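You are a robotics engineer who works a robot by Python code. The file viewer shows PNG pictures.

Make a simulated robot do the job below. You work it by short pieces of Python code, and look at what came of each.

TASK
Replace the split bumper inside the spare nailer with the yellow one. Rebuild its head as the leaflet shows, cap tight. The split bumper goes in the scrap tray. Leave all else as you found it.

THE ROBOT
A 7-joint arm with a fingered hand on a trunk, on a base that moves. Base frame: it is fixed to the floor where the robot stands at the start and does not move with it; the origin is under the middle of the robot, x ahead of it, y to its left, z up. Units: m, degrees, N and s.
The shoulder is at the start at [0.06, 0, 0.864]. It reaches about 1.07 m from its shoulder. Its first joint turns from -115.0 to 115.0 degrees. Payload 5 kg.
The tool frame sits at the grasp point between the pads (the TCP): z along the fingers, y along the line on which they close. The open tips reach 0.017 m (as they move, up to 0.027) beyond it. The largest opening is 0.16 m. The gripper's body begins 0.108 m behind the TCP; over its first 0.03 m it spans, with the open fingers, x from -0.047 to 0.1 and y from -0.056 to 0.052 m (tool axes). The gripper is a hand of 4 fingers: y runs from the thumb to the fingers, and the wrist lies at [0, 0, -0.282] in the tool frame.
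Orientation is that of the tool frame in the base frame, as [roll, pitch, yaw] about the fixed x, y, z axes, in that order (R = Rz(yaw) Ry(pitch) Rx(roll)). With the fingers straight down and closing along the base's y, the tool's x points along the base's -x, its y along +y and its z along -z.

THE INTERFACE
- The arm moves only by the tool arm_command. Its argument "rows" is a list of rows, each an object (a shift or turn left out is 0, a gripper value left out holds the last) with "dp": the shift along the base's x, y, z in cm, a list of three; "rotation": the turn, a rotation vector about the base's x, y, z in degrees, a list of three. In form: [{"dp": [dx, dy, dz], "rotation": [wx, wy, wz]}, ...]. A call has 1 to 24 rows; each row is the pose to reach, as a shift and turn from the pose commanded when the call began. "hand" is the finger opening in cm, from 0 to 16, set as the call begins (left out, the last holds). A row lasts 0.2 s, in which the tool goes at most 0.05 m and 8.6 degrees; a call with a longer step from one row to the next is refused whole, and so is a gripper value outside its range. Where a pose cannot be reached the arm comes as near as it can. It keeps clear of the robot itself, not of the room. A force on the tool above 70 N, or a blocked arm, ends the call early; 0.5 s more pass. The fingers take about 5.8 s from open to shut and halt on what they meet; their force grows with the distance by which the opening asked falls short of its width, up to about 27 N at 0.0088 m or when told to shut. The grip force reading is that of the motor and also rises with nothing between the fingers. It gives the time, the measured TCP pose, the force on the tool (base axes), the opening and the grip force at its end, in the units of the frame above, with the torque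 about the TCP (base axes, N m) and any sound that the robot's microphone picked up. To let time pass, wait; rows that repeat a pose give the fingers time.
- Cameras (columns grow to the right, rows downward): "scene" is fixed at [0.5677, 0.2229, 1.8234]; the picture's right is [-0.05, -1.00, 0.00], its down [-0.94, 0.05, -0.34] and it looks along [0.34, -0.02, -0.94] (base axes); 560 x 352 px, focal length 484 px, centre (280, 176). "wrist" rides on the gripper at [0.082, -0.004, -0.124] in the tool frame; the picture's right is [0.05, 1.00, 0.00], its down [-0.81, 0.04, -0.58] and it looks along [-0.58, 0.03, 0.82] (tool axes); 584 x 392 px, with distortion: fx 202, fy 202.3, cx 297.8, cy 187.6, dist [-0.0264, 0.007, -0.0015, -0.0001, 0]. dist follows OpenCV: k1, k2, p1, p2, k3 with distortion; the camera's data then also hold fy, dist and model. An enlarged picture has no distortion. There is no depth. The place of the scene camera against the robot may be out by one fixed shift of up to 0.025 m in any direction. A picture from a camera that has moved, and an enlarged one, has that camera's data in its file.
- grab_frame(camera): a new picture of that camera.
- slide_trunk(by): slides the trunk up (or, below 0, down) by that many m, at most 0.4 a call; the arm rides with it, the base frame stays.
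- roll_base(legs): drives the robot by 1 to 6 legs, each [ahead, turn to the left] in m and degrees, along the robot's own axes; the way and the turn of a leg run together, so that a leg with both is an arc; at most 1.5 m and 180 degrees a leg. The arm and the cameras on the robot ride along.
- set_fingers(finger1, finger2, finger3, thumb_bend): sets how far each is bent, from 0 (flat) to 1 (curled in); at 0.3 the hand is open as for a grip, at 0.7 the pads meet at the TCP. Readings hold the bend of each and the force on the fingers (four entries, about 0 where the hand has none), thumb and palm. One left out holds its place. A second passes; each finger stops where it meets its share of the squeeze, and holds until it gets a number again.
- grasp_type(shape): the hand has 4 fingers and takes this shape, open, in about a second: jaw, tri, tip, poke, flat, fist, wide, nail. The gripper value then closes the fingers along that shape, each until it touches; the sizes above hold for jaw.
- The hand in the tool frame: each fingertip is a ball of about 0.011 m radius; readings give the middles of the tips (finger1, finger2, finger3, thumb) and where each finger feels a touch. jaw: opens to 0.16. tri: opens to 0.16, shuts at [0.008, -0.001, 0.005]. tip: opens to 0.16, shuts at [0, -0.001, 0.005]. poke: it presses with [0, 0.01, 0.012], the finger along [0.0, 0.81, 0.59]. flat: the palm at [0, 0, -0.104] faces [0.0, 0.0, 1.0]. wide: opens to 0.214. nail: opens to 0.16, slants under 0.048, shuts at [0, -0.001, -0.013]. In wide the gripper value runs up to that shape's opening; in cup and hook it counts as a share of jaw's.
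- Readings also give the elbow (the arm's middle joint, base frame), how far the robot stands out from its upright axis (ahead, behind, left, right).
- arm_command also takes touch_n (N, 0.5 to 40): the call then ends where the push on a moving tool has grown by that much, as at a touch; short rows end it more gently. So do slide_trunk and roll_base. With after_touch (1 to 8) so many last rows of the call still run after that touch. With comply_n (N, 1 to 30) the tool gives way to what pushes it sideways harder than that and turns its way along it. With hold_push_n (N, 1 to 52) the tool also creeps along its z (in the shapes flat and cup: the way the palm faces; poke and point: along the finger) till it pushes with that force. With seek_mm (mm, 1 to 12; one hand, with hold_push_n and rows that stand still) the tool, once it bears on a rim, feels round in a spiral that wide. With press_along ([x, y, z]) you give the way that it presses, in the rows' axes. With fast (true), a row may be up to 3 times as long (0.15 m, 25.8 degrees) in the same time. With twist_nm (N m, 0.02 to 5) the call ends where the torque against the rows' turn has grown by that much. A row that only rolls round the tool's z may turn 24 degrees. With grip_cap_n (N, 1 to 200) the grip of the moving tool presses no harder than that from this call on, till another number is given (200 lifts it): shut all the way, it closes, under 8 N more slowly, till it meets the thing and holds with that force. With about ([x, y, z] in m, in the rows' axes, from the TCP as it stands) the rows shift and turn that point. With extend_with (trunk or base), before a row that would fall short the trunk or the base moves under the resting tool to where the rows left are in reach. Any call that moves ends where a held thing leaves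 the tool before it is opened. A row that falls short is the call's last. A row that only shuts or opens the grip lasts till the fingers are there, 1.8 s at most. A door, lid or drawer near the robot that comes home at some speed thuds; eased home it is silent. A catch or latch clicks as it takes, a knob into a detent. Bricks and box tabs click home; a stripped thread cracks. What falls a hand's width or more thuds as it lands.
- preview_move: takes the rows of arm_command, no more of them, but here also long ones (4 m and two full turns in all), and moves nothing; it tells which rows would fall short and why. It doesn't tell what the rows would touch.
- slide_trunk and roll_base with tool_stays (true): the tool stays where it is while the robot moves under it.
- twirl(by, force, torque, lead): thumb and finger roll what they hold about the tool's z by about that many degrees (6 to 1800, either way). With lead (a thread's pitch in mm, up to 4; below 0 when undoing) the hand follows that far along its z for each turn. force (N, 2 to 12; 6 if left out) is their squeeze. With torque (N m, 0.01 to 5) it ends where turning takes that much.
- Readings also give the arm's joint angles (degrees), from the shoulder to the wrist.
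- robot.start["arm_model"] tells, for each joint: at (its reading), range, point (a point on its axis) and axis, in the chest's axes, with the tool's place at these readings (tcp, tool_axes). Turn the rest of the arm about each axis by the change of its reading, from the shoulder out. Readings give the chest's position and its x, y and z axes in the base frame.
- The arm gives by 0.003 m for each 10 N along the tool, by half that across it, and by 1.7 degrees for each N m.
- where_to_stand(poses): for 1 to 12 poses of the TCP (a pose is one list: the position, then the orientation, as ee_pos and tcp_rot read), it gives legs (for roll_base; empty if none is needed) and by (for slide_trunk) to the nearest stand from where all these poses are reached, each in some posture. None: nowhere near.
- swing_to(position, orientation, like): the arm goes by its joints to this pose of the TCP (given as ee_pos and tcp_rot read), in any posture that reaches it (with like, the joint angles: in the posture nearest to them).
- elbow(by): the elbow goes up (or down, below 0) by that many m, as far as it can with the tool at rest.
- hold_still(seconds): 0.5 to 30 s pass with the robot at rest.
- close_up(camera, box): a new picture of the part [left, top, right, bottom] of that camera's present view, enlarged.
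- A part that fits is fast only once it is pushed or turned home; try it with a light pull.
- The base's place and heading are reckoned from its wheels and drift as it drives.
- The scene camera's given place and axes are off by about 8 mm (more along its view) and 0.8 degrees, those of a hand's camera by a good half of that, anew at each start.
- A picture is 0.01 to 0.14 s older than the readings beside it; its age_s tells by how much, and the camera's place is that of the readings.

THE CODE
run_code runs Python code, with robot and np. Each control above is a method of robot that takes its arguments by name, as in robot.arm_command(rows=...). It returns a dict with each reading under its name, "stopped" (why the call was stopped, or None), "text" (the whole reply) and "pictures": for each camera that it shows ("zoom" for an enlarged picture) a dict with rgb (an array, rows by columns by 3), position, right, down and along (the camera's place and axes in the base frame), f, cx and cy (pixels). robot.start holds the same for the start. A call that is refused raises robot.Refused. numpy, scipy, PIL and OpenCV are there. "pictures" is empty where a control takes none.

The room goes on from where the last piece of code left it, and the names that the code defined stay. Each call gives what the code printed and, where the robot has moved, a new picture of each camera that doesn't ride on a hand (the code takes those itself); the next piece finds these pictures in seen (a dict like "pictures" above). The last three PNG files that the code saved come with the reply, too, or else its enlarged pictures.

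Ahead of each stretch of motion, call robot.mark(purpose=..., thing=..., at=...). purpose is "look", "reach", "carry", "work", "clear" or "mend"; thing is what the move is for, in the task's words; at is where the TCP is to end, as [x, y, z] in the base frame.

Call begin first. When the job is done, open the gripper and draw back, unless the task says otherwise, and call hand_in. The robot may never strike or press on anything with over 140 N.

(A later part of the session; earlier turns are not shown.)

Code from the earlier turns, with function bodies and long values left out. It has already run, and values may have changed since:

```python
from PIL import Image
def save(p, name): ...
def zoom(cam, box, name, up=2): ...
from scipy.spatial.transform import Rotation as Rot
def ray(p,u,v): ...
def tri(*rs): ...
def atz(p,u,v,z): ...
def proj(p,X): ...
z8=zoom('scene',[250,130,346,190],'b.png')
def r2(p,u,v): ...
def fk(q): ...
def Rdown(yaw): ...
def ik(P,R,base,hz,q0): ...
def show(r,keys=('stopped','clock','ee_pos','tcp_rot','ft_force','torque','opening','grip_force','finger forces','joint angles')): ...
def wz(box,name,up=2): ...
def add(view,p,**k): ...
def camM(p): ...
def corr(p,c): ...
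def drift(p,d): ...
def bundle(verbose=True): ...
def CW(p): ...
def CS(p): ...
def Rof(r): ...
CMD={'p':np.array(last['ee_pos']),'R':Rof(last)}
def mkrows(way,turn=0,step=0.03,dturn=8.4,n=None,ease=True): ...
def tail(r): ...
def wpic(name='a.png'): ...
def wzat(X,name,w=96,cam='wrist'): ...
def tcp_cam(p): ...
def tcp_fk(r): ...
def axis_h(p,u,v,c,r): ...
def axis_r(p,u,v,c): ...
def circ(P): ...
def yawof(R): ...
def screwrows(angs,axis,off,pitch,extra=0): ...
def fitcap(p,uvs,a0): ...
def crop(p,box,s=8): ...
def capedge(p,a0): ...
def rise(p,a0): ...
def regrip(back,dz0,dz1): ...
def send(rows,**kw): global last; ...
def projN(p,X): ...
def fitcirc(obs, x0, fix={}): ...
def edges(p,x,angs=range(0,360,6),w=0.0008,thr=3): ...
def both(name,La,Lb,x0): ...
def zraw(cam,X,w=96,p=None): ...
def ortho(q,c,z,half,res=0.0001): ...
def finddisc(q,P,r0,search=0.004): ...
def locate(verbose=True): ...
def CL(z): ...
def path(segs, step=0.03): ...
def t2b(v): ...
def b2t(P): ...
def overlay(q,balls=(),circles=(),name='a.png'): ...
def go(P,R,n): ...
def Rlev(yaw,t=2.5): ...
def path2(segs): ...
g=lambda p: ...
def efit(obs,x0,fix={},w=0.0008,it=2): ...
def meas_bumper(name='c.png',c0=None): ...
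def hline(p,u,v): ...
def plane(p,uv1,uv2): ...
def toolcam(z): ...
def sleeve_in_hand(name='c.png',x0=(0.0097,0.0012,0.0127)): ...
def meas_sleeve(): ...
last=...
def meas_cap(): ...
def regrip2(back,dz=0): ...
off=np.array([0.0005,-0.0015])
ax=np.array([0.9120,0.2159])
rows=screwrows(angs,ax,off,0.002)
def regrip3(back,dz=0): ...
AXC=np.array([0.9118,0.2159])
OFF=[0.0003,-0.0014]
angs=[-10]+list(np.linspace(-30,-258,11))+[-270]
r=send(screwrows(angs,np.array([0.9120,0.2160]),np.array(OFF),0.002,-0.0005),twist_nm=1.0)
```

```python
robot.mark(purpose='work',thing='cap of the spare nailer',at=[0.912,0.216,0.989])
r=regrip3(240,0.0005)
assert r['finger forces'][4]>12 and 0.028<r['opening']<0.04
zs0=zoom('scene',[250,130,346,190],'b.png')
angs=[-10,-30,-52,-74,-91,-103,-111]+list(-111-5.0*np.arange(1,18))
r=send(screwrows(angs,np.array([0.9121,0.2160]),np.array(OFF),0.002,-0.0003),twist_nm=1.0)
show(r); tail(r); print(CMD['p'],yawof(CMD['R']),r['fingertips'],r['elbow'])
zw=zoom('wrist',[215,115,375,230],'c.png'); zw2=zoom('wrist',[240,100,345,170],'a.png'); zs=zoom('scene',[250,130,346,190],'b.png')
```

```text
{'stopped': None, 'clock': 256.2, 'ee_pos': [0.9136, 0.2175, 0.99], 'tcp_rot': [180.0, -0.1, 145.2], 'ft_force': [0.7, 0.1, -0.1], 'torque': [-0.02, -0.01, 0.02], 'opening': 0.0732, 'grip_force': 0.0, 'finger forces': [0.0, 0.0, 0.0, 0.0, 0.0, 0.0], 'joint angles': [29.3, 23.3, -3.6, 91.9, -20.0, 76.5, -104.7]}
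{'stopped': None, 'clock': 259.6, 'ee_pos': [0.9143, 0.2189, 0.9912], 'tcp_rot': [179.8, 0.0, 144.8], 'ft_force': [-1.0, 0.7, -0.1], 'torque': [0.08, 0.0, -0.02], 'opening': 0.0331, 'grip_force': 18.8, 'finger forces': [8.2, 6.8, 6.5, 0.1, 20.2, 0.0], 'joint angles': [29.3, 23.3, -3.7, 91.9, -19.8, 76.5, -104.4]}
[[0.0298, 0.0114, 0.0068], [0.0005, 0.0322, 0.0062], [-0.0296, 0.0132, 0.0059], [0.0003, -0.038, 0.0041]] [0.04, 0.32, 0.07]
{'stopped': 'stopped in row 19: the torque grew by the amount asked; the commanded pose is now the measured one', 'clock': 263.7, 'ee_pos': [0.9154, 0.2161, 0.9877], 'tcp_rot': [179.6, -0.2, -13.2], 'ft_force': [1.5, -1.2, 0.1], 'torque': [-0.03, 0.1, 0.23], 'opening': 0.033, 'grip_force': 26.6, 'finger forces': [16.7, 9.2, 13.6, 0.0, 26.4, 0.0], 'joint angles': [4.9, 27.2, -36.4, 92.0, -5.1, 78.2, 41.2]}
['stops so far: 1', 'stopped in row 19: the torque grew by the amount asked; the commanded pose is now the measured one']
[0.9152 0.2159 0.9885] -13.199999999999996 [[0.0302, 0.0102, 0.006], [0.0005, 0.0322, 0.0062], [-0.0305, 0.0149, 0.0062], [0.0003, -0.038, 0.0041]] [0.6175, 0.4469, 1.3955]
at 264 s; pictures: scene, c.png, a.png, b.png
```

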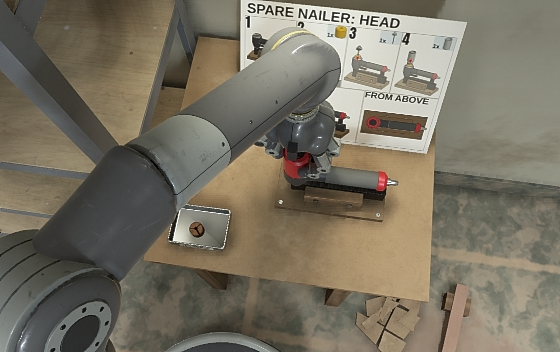

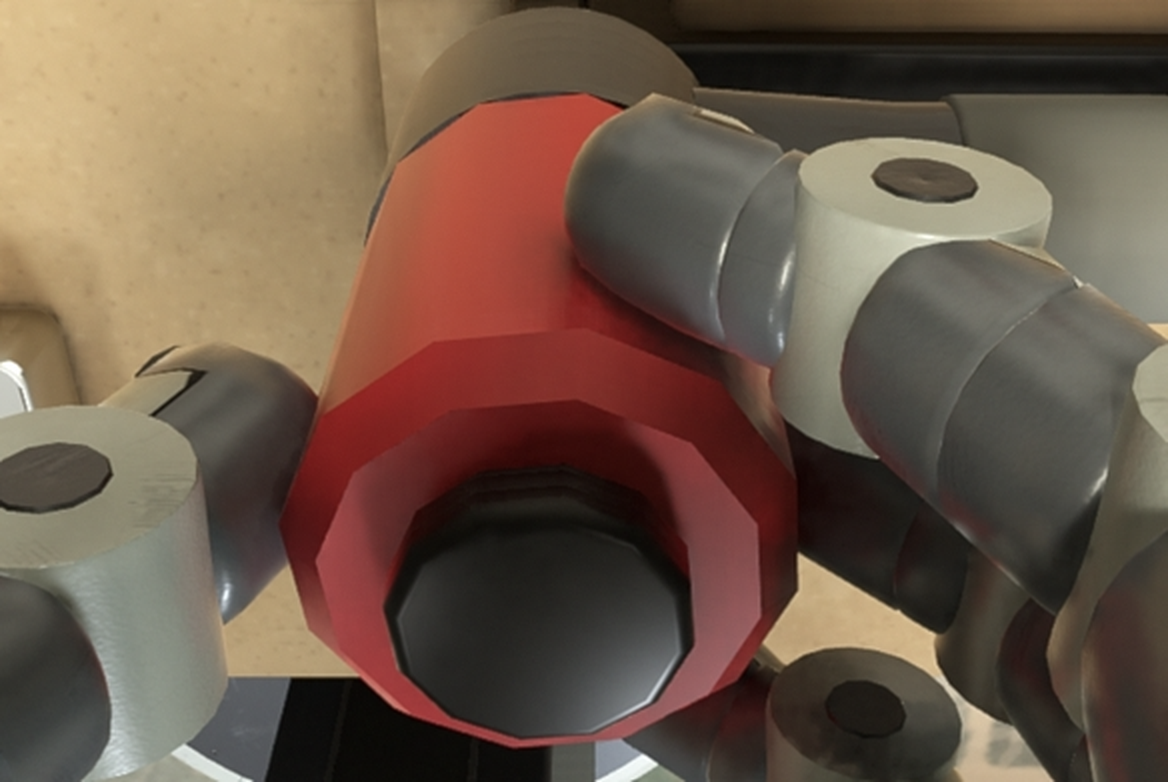

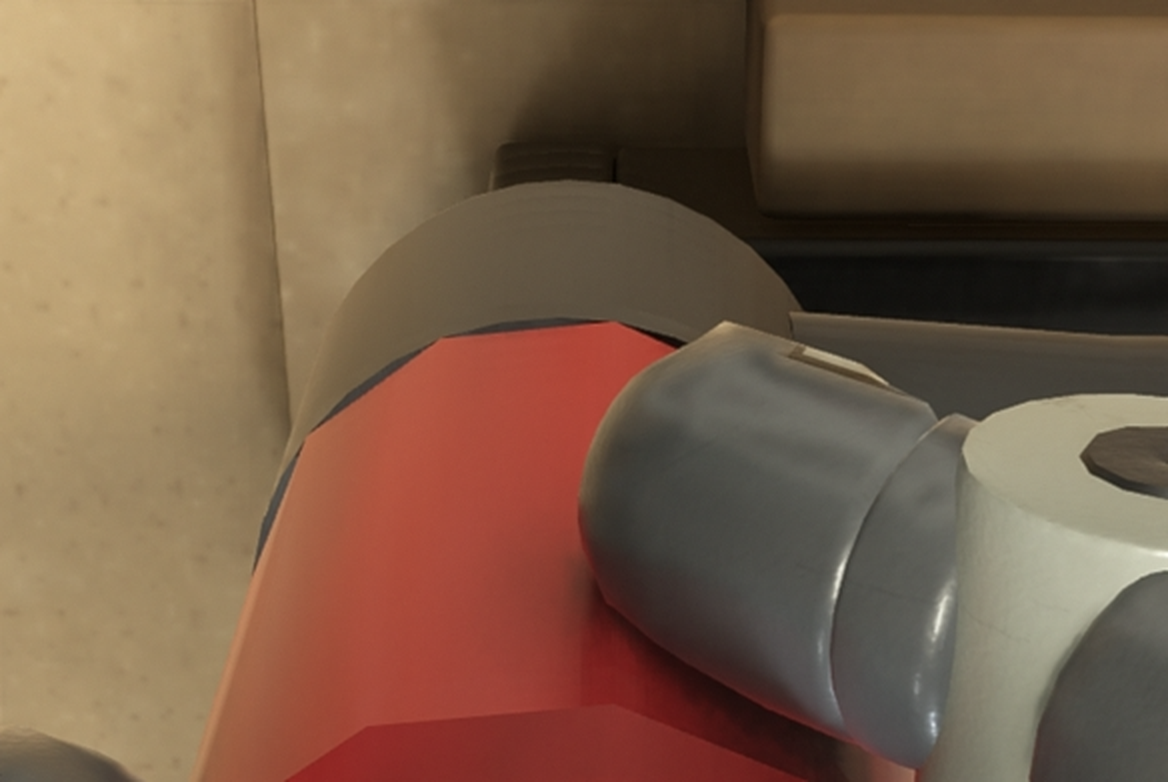

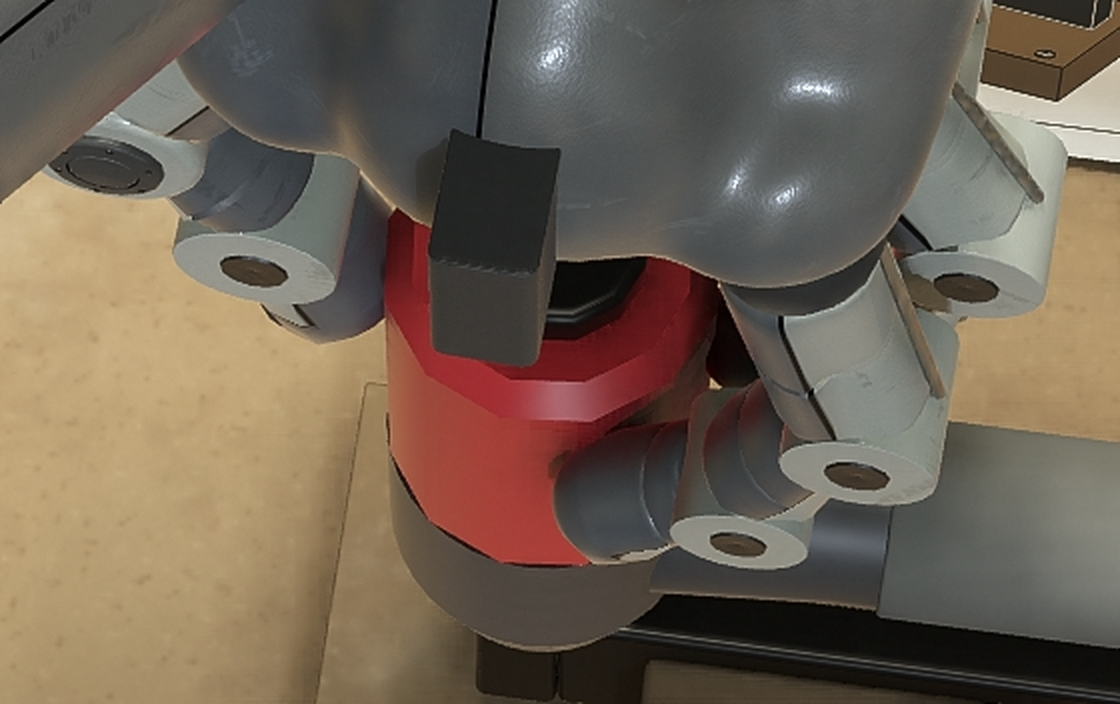

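```python
for a0 in (15,17,19,21): print(a0,rise(zs,a0))
A=np.asarray(z8['rgb']).astype(np.uint8); B=np.asarray(zs['rgb']).astype(np.uint8); print(A.shape,B.shape)
crop=lambda X: Image.fromarray(X).crop((170,130,390,340)).resize((660,630),Image.LANCZOS)
im=Image.new('RGB',(1320,630)); im.paste(crop(A),(0,0)); im.paste(crop(B),(660,0)); im.save('a.png')
print(last['text'])
```

```text
15 (30, np.float64(-0.4), np.float64(1.16))
17 (30, np.float64(-0.3), np.float64(1.37))
19 (30, np.float64(-0.35), np.float64(1.52))
21 (30, np.float64(-0.45), np.float64(1.61))
(352, 560, 3) (352, 560, 3)
clock: 263.7
ee_pos: [0.9154, 0.2161, 0.9877]
tcp_rot: [179.6, -0.2, -13.2]
ft_force: [1.5, -1.2, 0.1]
torque: [-0.03, 0.1, 0.23]
opening: 0.033
grip_force: 26.6
shape: jaw
bend: [0.7, 0.59, 0.68, 0.58]
finger forces: [16.7, 9.2, 13.6, 0.0, 26.4, 0.0]
fingertips: [[0.0302, 0.0102, 0.006], [0.0005, 0.0322, 0.0062], [-0.0305, 0.0149, 0.0062], [0.0003, -0.038, 0.0041]]
touch: [[0.0234, 0.007, 0.0055], [-0.0015, 0.0246, 0.0057], [-0.0238, 0.0103, 0.0063], [0.001, -0.0268, 0.0034]]
joint angles: [4.9, 27.2, -36.4, 92.0, -5.1, 78.2, 41.2]
elbow: [0.6175, 0.4469, 1.3955]
joints allow a turn about the tool's z of: [220.0, -230.0]
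trunk travel left (down, up): [-0.673, 0.317]
robot x, y, heading: [0.3516, 0.4635, 5.3]
stands out: [0.641, 0.302, 0.345, 0.38]
chest position: [0.3536, 0.4656, 1.0636]
chest axes: [[0.9957, 0.0928, -0.0002], [-0.0928, 0.9957, 0.0001], [0.0002, 0.0, 1.0]]
stops so far: 1
stopped in row 19: the torque grew by the amount asked; the commanded pose is now the measured one
at 264 s; pictures: a.png
```

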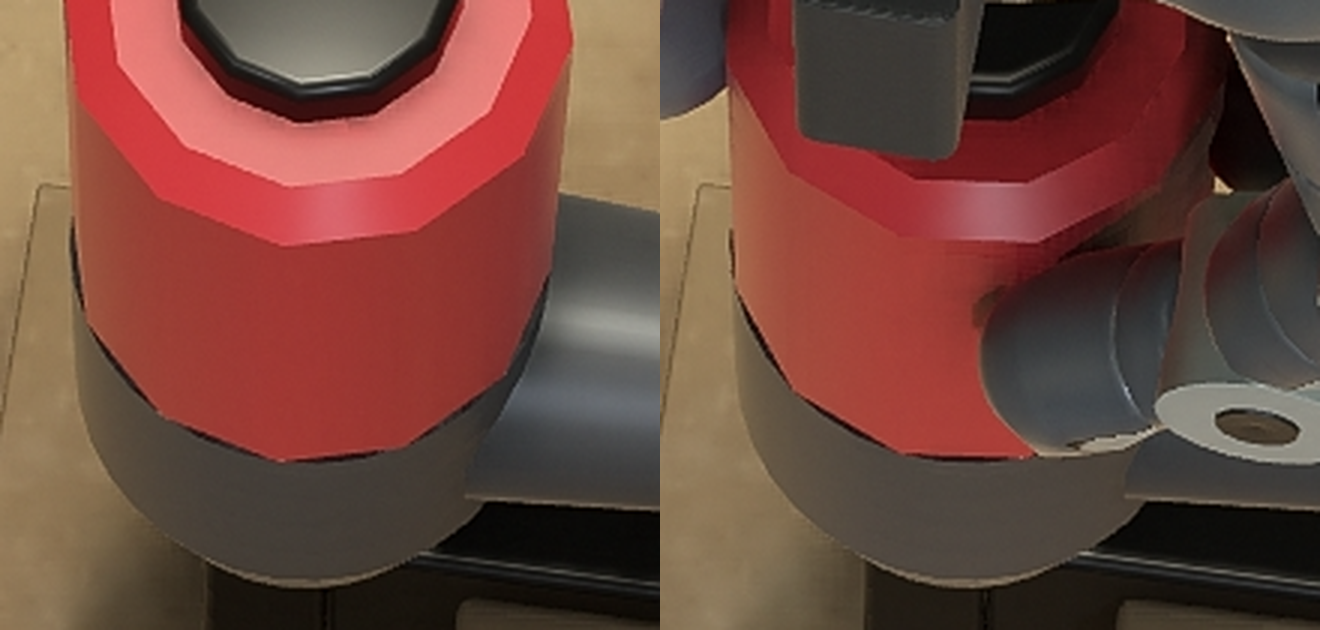

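```python
robot.mark(purpose='work',thing='cap of the spare nailer',at=[0.914,0.216,0.988])
zsA=zs
rows=[{'dp':[-0.05,0,0],'rotation':[0,0,-1.5*k]} for k in range(1,7)]
r=send(rows,twist_nm=1.0); show(r); tail(r)
zs=zoom('scene',[250,130,346,190],'b.png'); zw=zoom('wrist',[215,115,375,230],'c.png')
A=np.asarray(zsA['rgb']).astype(np.uint8); B=np.asarray(zs['rgb']).astype(np.uint8)
im=Image.new('RGB',(1320,630)); im.paste(crop(A),(0,0)); im.paste(crop(B),(660,0)); im.save('a.png')
```

```text
{'stopped': None, 'clock': 266.1, 'ee_pos': [0.9147, 0.2153, 0.9888], 'tcp_rot': [179.5, -0.2, -20.8], 'ft_force': [6.7, -2.2, 0.5], 'torque': [0.0, 0.18, 0.74], 'opening': 0.0331, 'grip_force': 27.1, 'finger forces': [12.6, 11.7, 14.8, 0.1, 25.0, 0.1], 'joint angles': [3.6, 27.7, -38.2, 92.0, -4.3, 78.3, 48.3]}
['stops so far: 1']
at 266 s; pictures: scene, b.png, c.png, a.png
```

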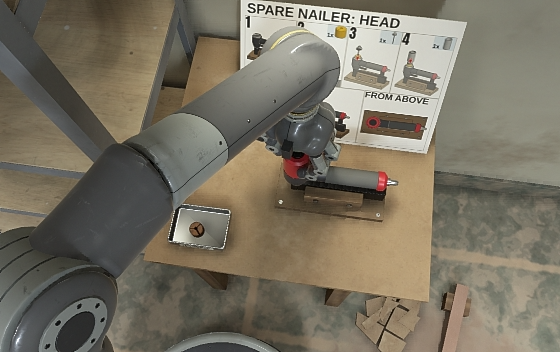

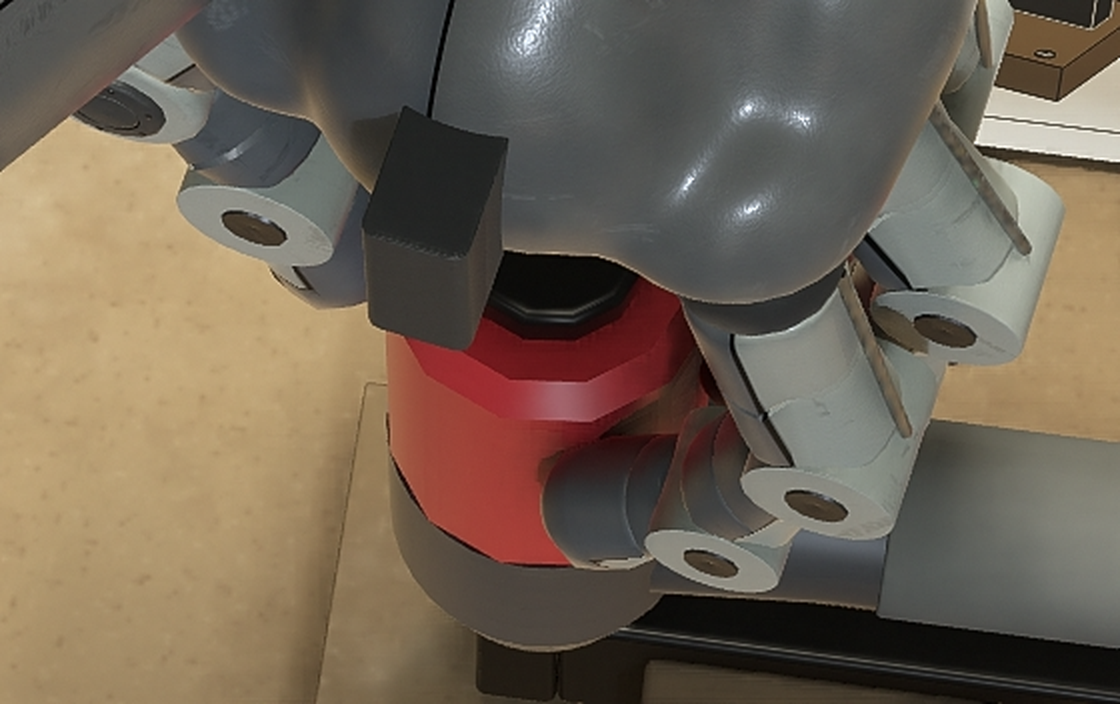

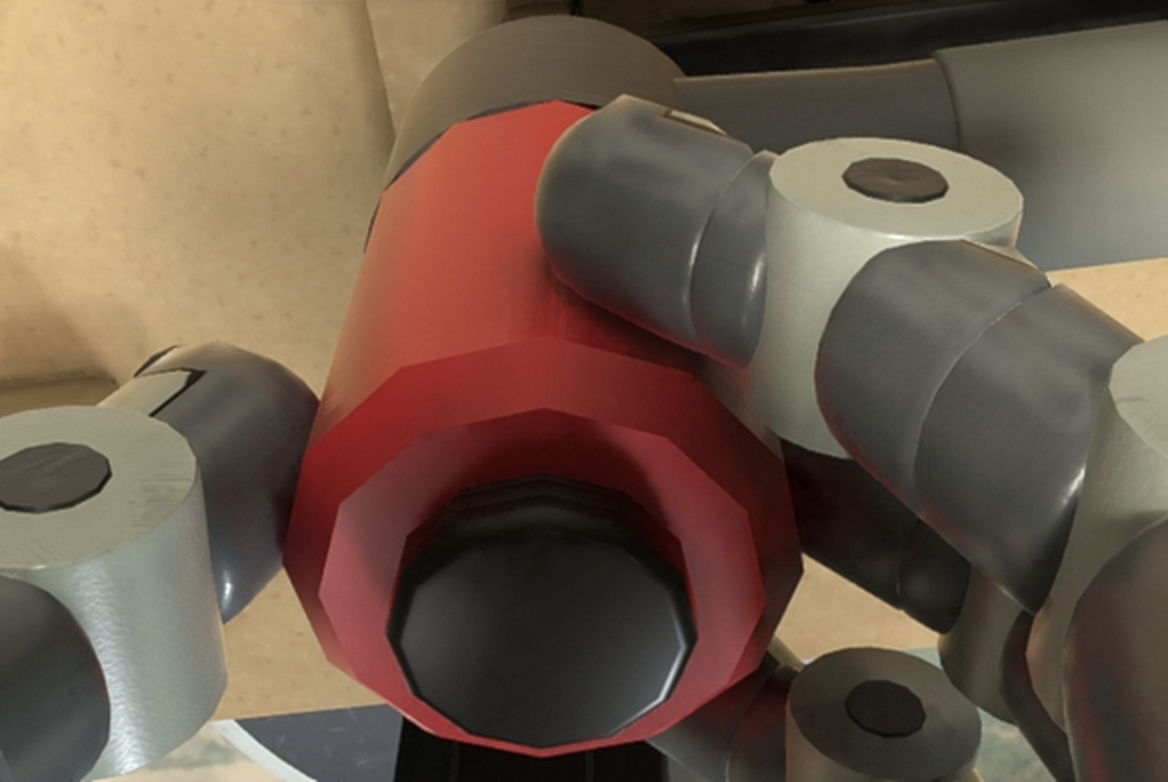

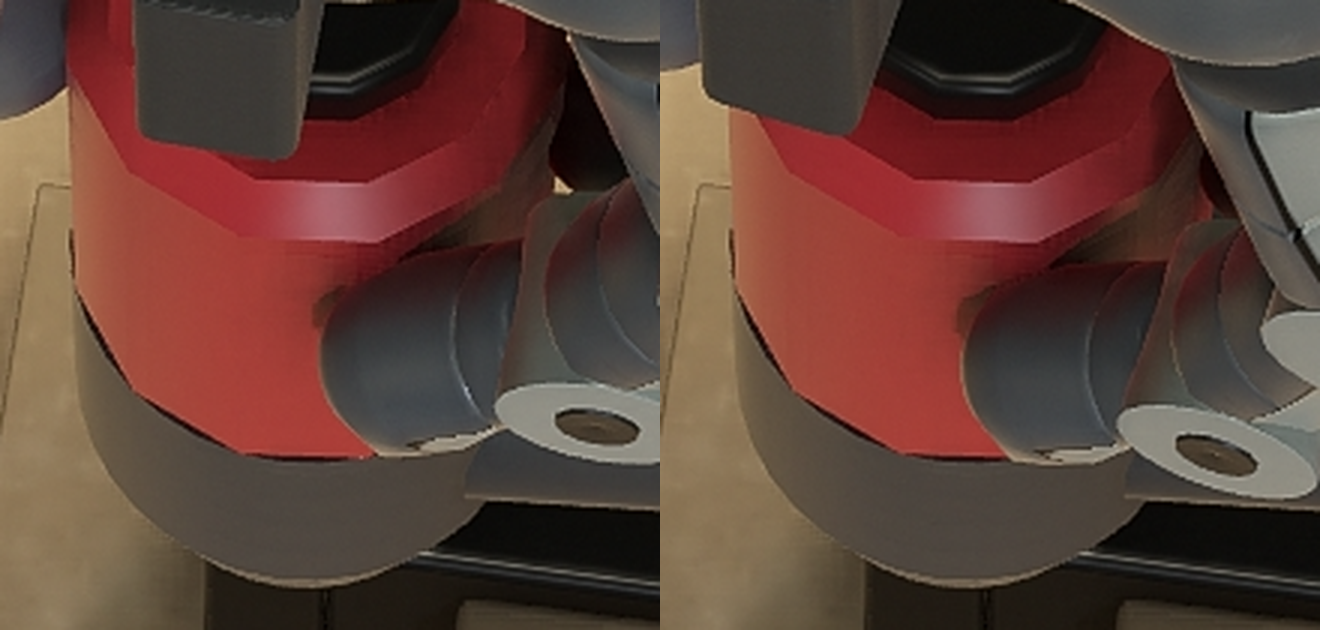

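```python
robot.mark(purpose='clear',thing='cap of the spare nailer',at=[0.825,0.265,1.13])
r=send([{'dp':[-0.1,0,0]}]*4,hand=8.0); show(r)
if r['opening']<0.068: r=send([{'dp':[0,0,0]}]); show(r)
assert r['opening']>0.066
rows=[{'dp':d} for d in [[0,0,0.8],[0,0,2.8],[0,0,5.2],[-0.6,0.3,7.8],[-2.2,1.2,10.2],[-4.5,2.5,12.1],[-6.8,3.8,13.3],[-8.3,4.6,13.9],[-8.9,4.9,14.1]]]
r=send(rows); show(r); tail(r); print(r['elbow'])
zs=zoom('scene',[250,130,346,190],'b.png'); print(rise(zs,8))
zt=zoom('scene',[130,90,450,300],'a.png')
w=wpic('c.png')
```

```text
{'stopped': None, 'clock': 267.4, 'ee_pos': [0.9121, 0.2154, 0.9894], 'tcp_rot': [179.9, -0.1, -22.7], 'ft_force': [0.2, 0.9, 0.0], 'torque': [-0.03, 0.01, 0.0], 'opening': 0.0864, 'grip_force': 0.1, 'finger forces': [0.0, 0.1, 0.1, 0.1, 0.1, 0.0], 'joint angles': [3.6, 27.6, -38.5, 92.2, -4.0, 78.7, 49.3]}
{'stopped': None, 'clock': 269.7, 'ee_pos': [0.823, 0.2642, 1.1303], 'tcp_rot': [179.7, -0.3, -22.5], 'ft_force': [0.0, -0.1, 0.8], 'torque': [0.02, -0.01, 0.02], 'opening': 0.0815, 'grip_force': 0.1, 'finger forces': [0.0, 0.1, 0.0, 0.0, 0.0, 0.0], 'joint angles': [-6.3, 4.8, -40.8, 97.1, -25.4, 94.5, 54.6]}
['stops so far: 1']
[0.4779, 0.4604, 1.4488]
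(7, np.float64(8.1), np.float64(4.62))
at 270 s; pictures: scene, b.png, a.png, c.png
```

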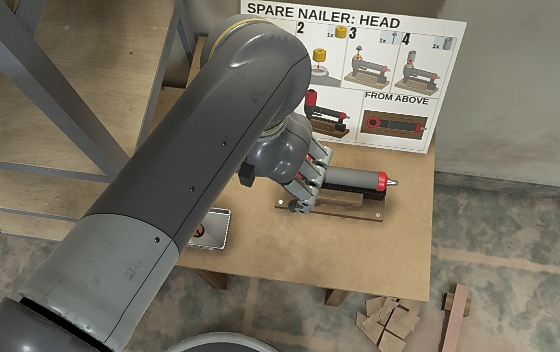

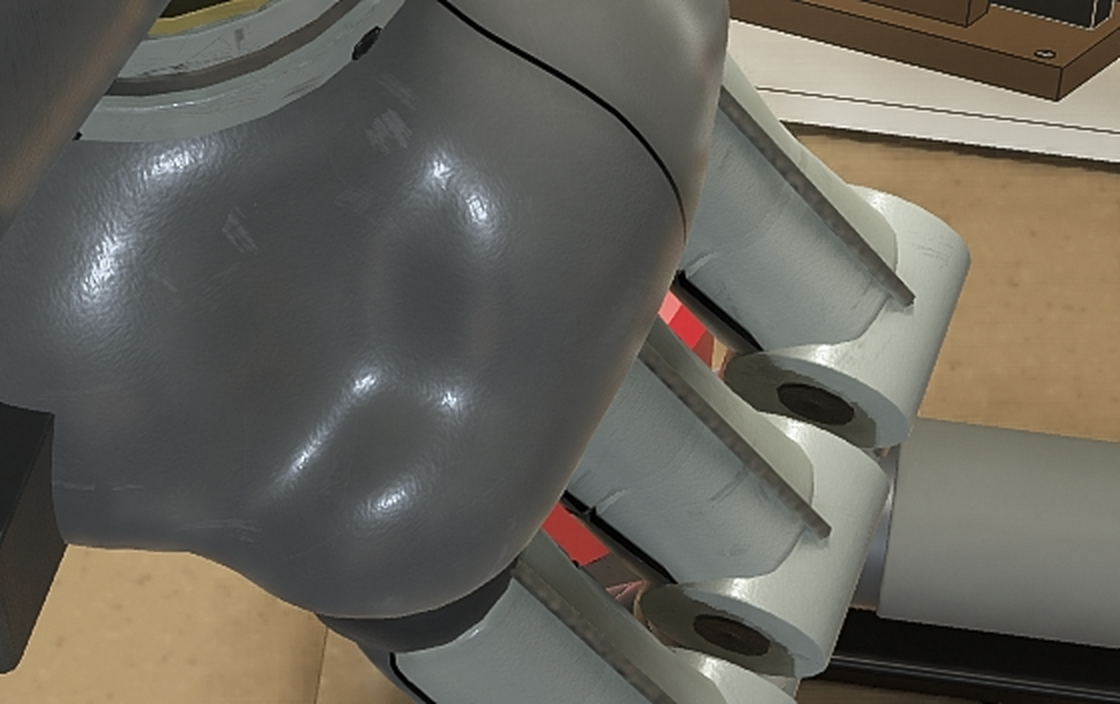

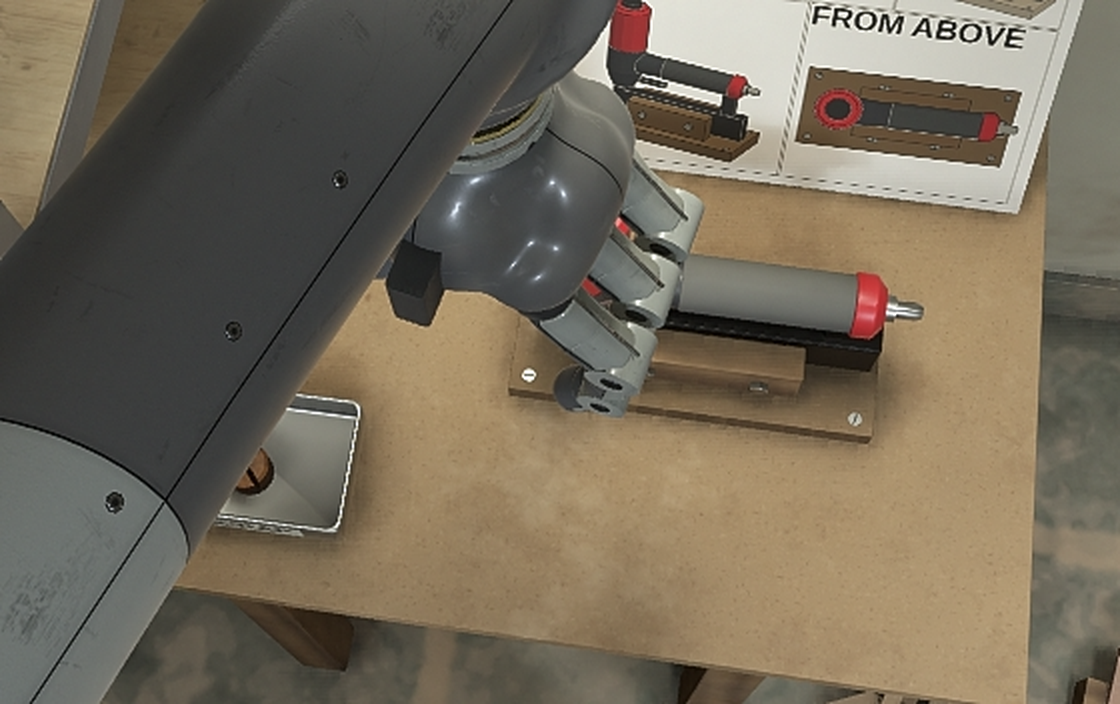

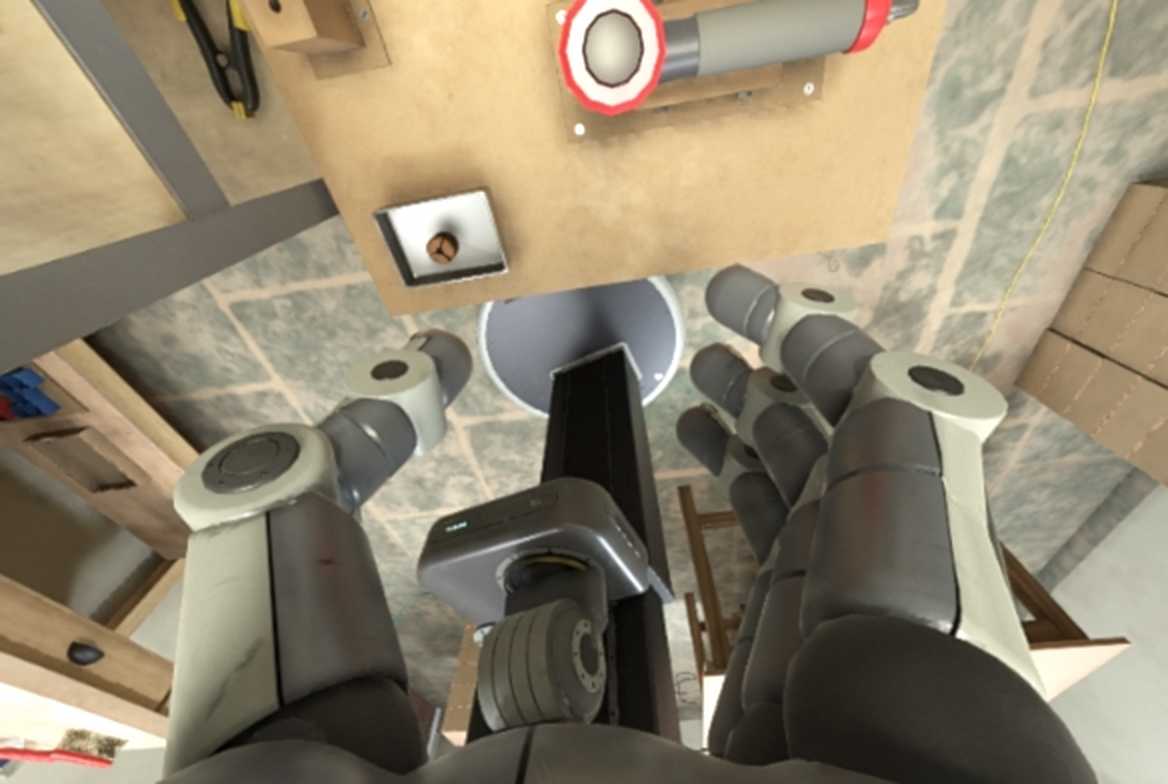

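Request:
hand_in()

```text
Handed in.
```

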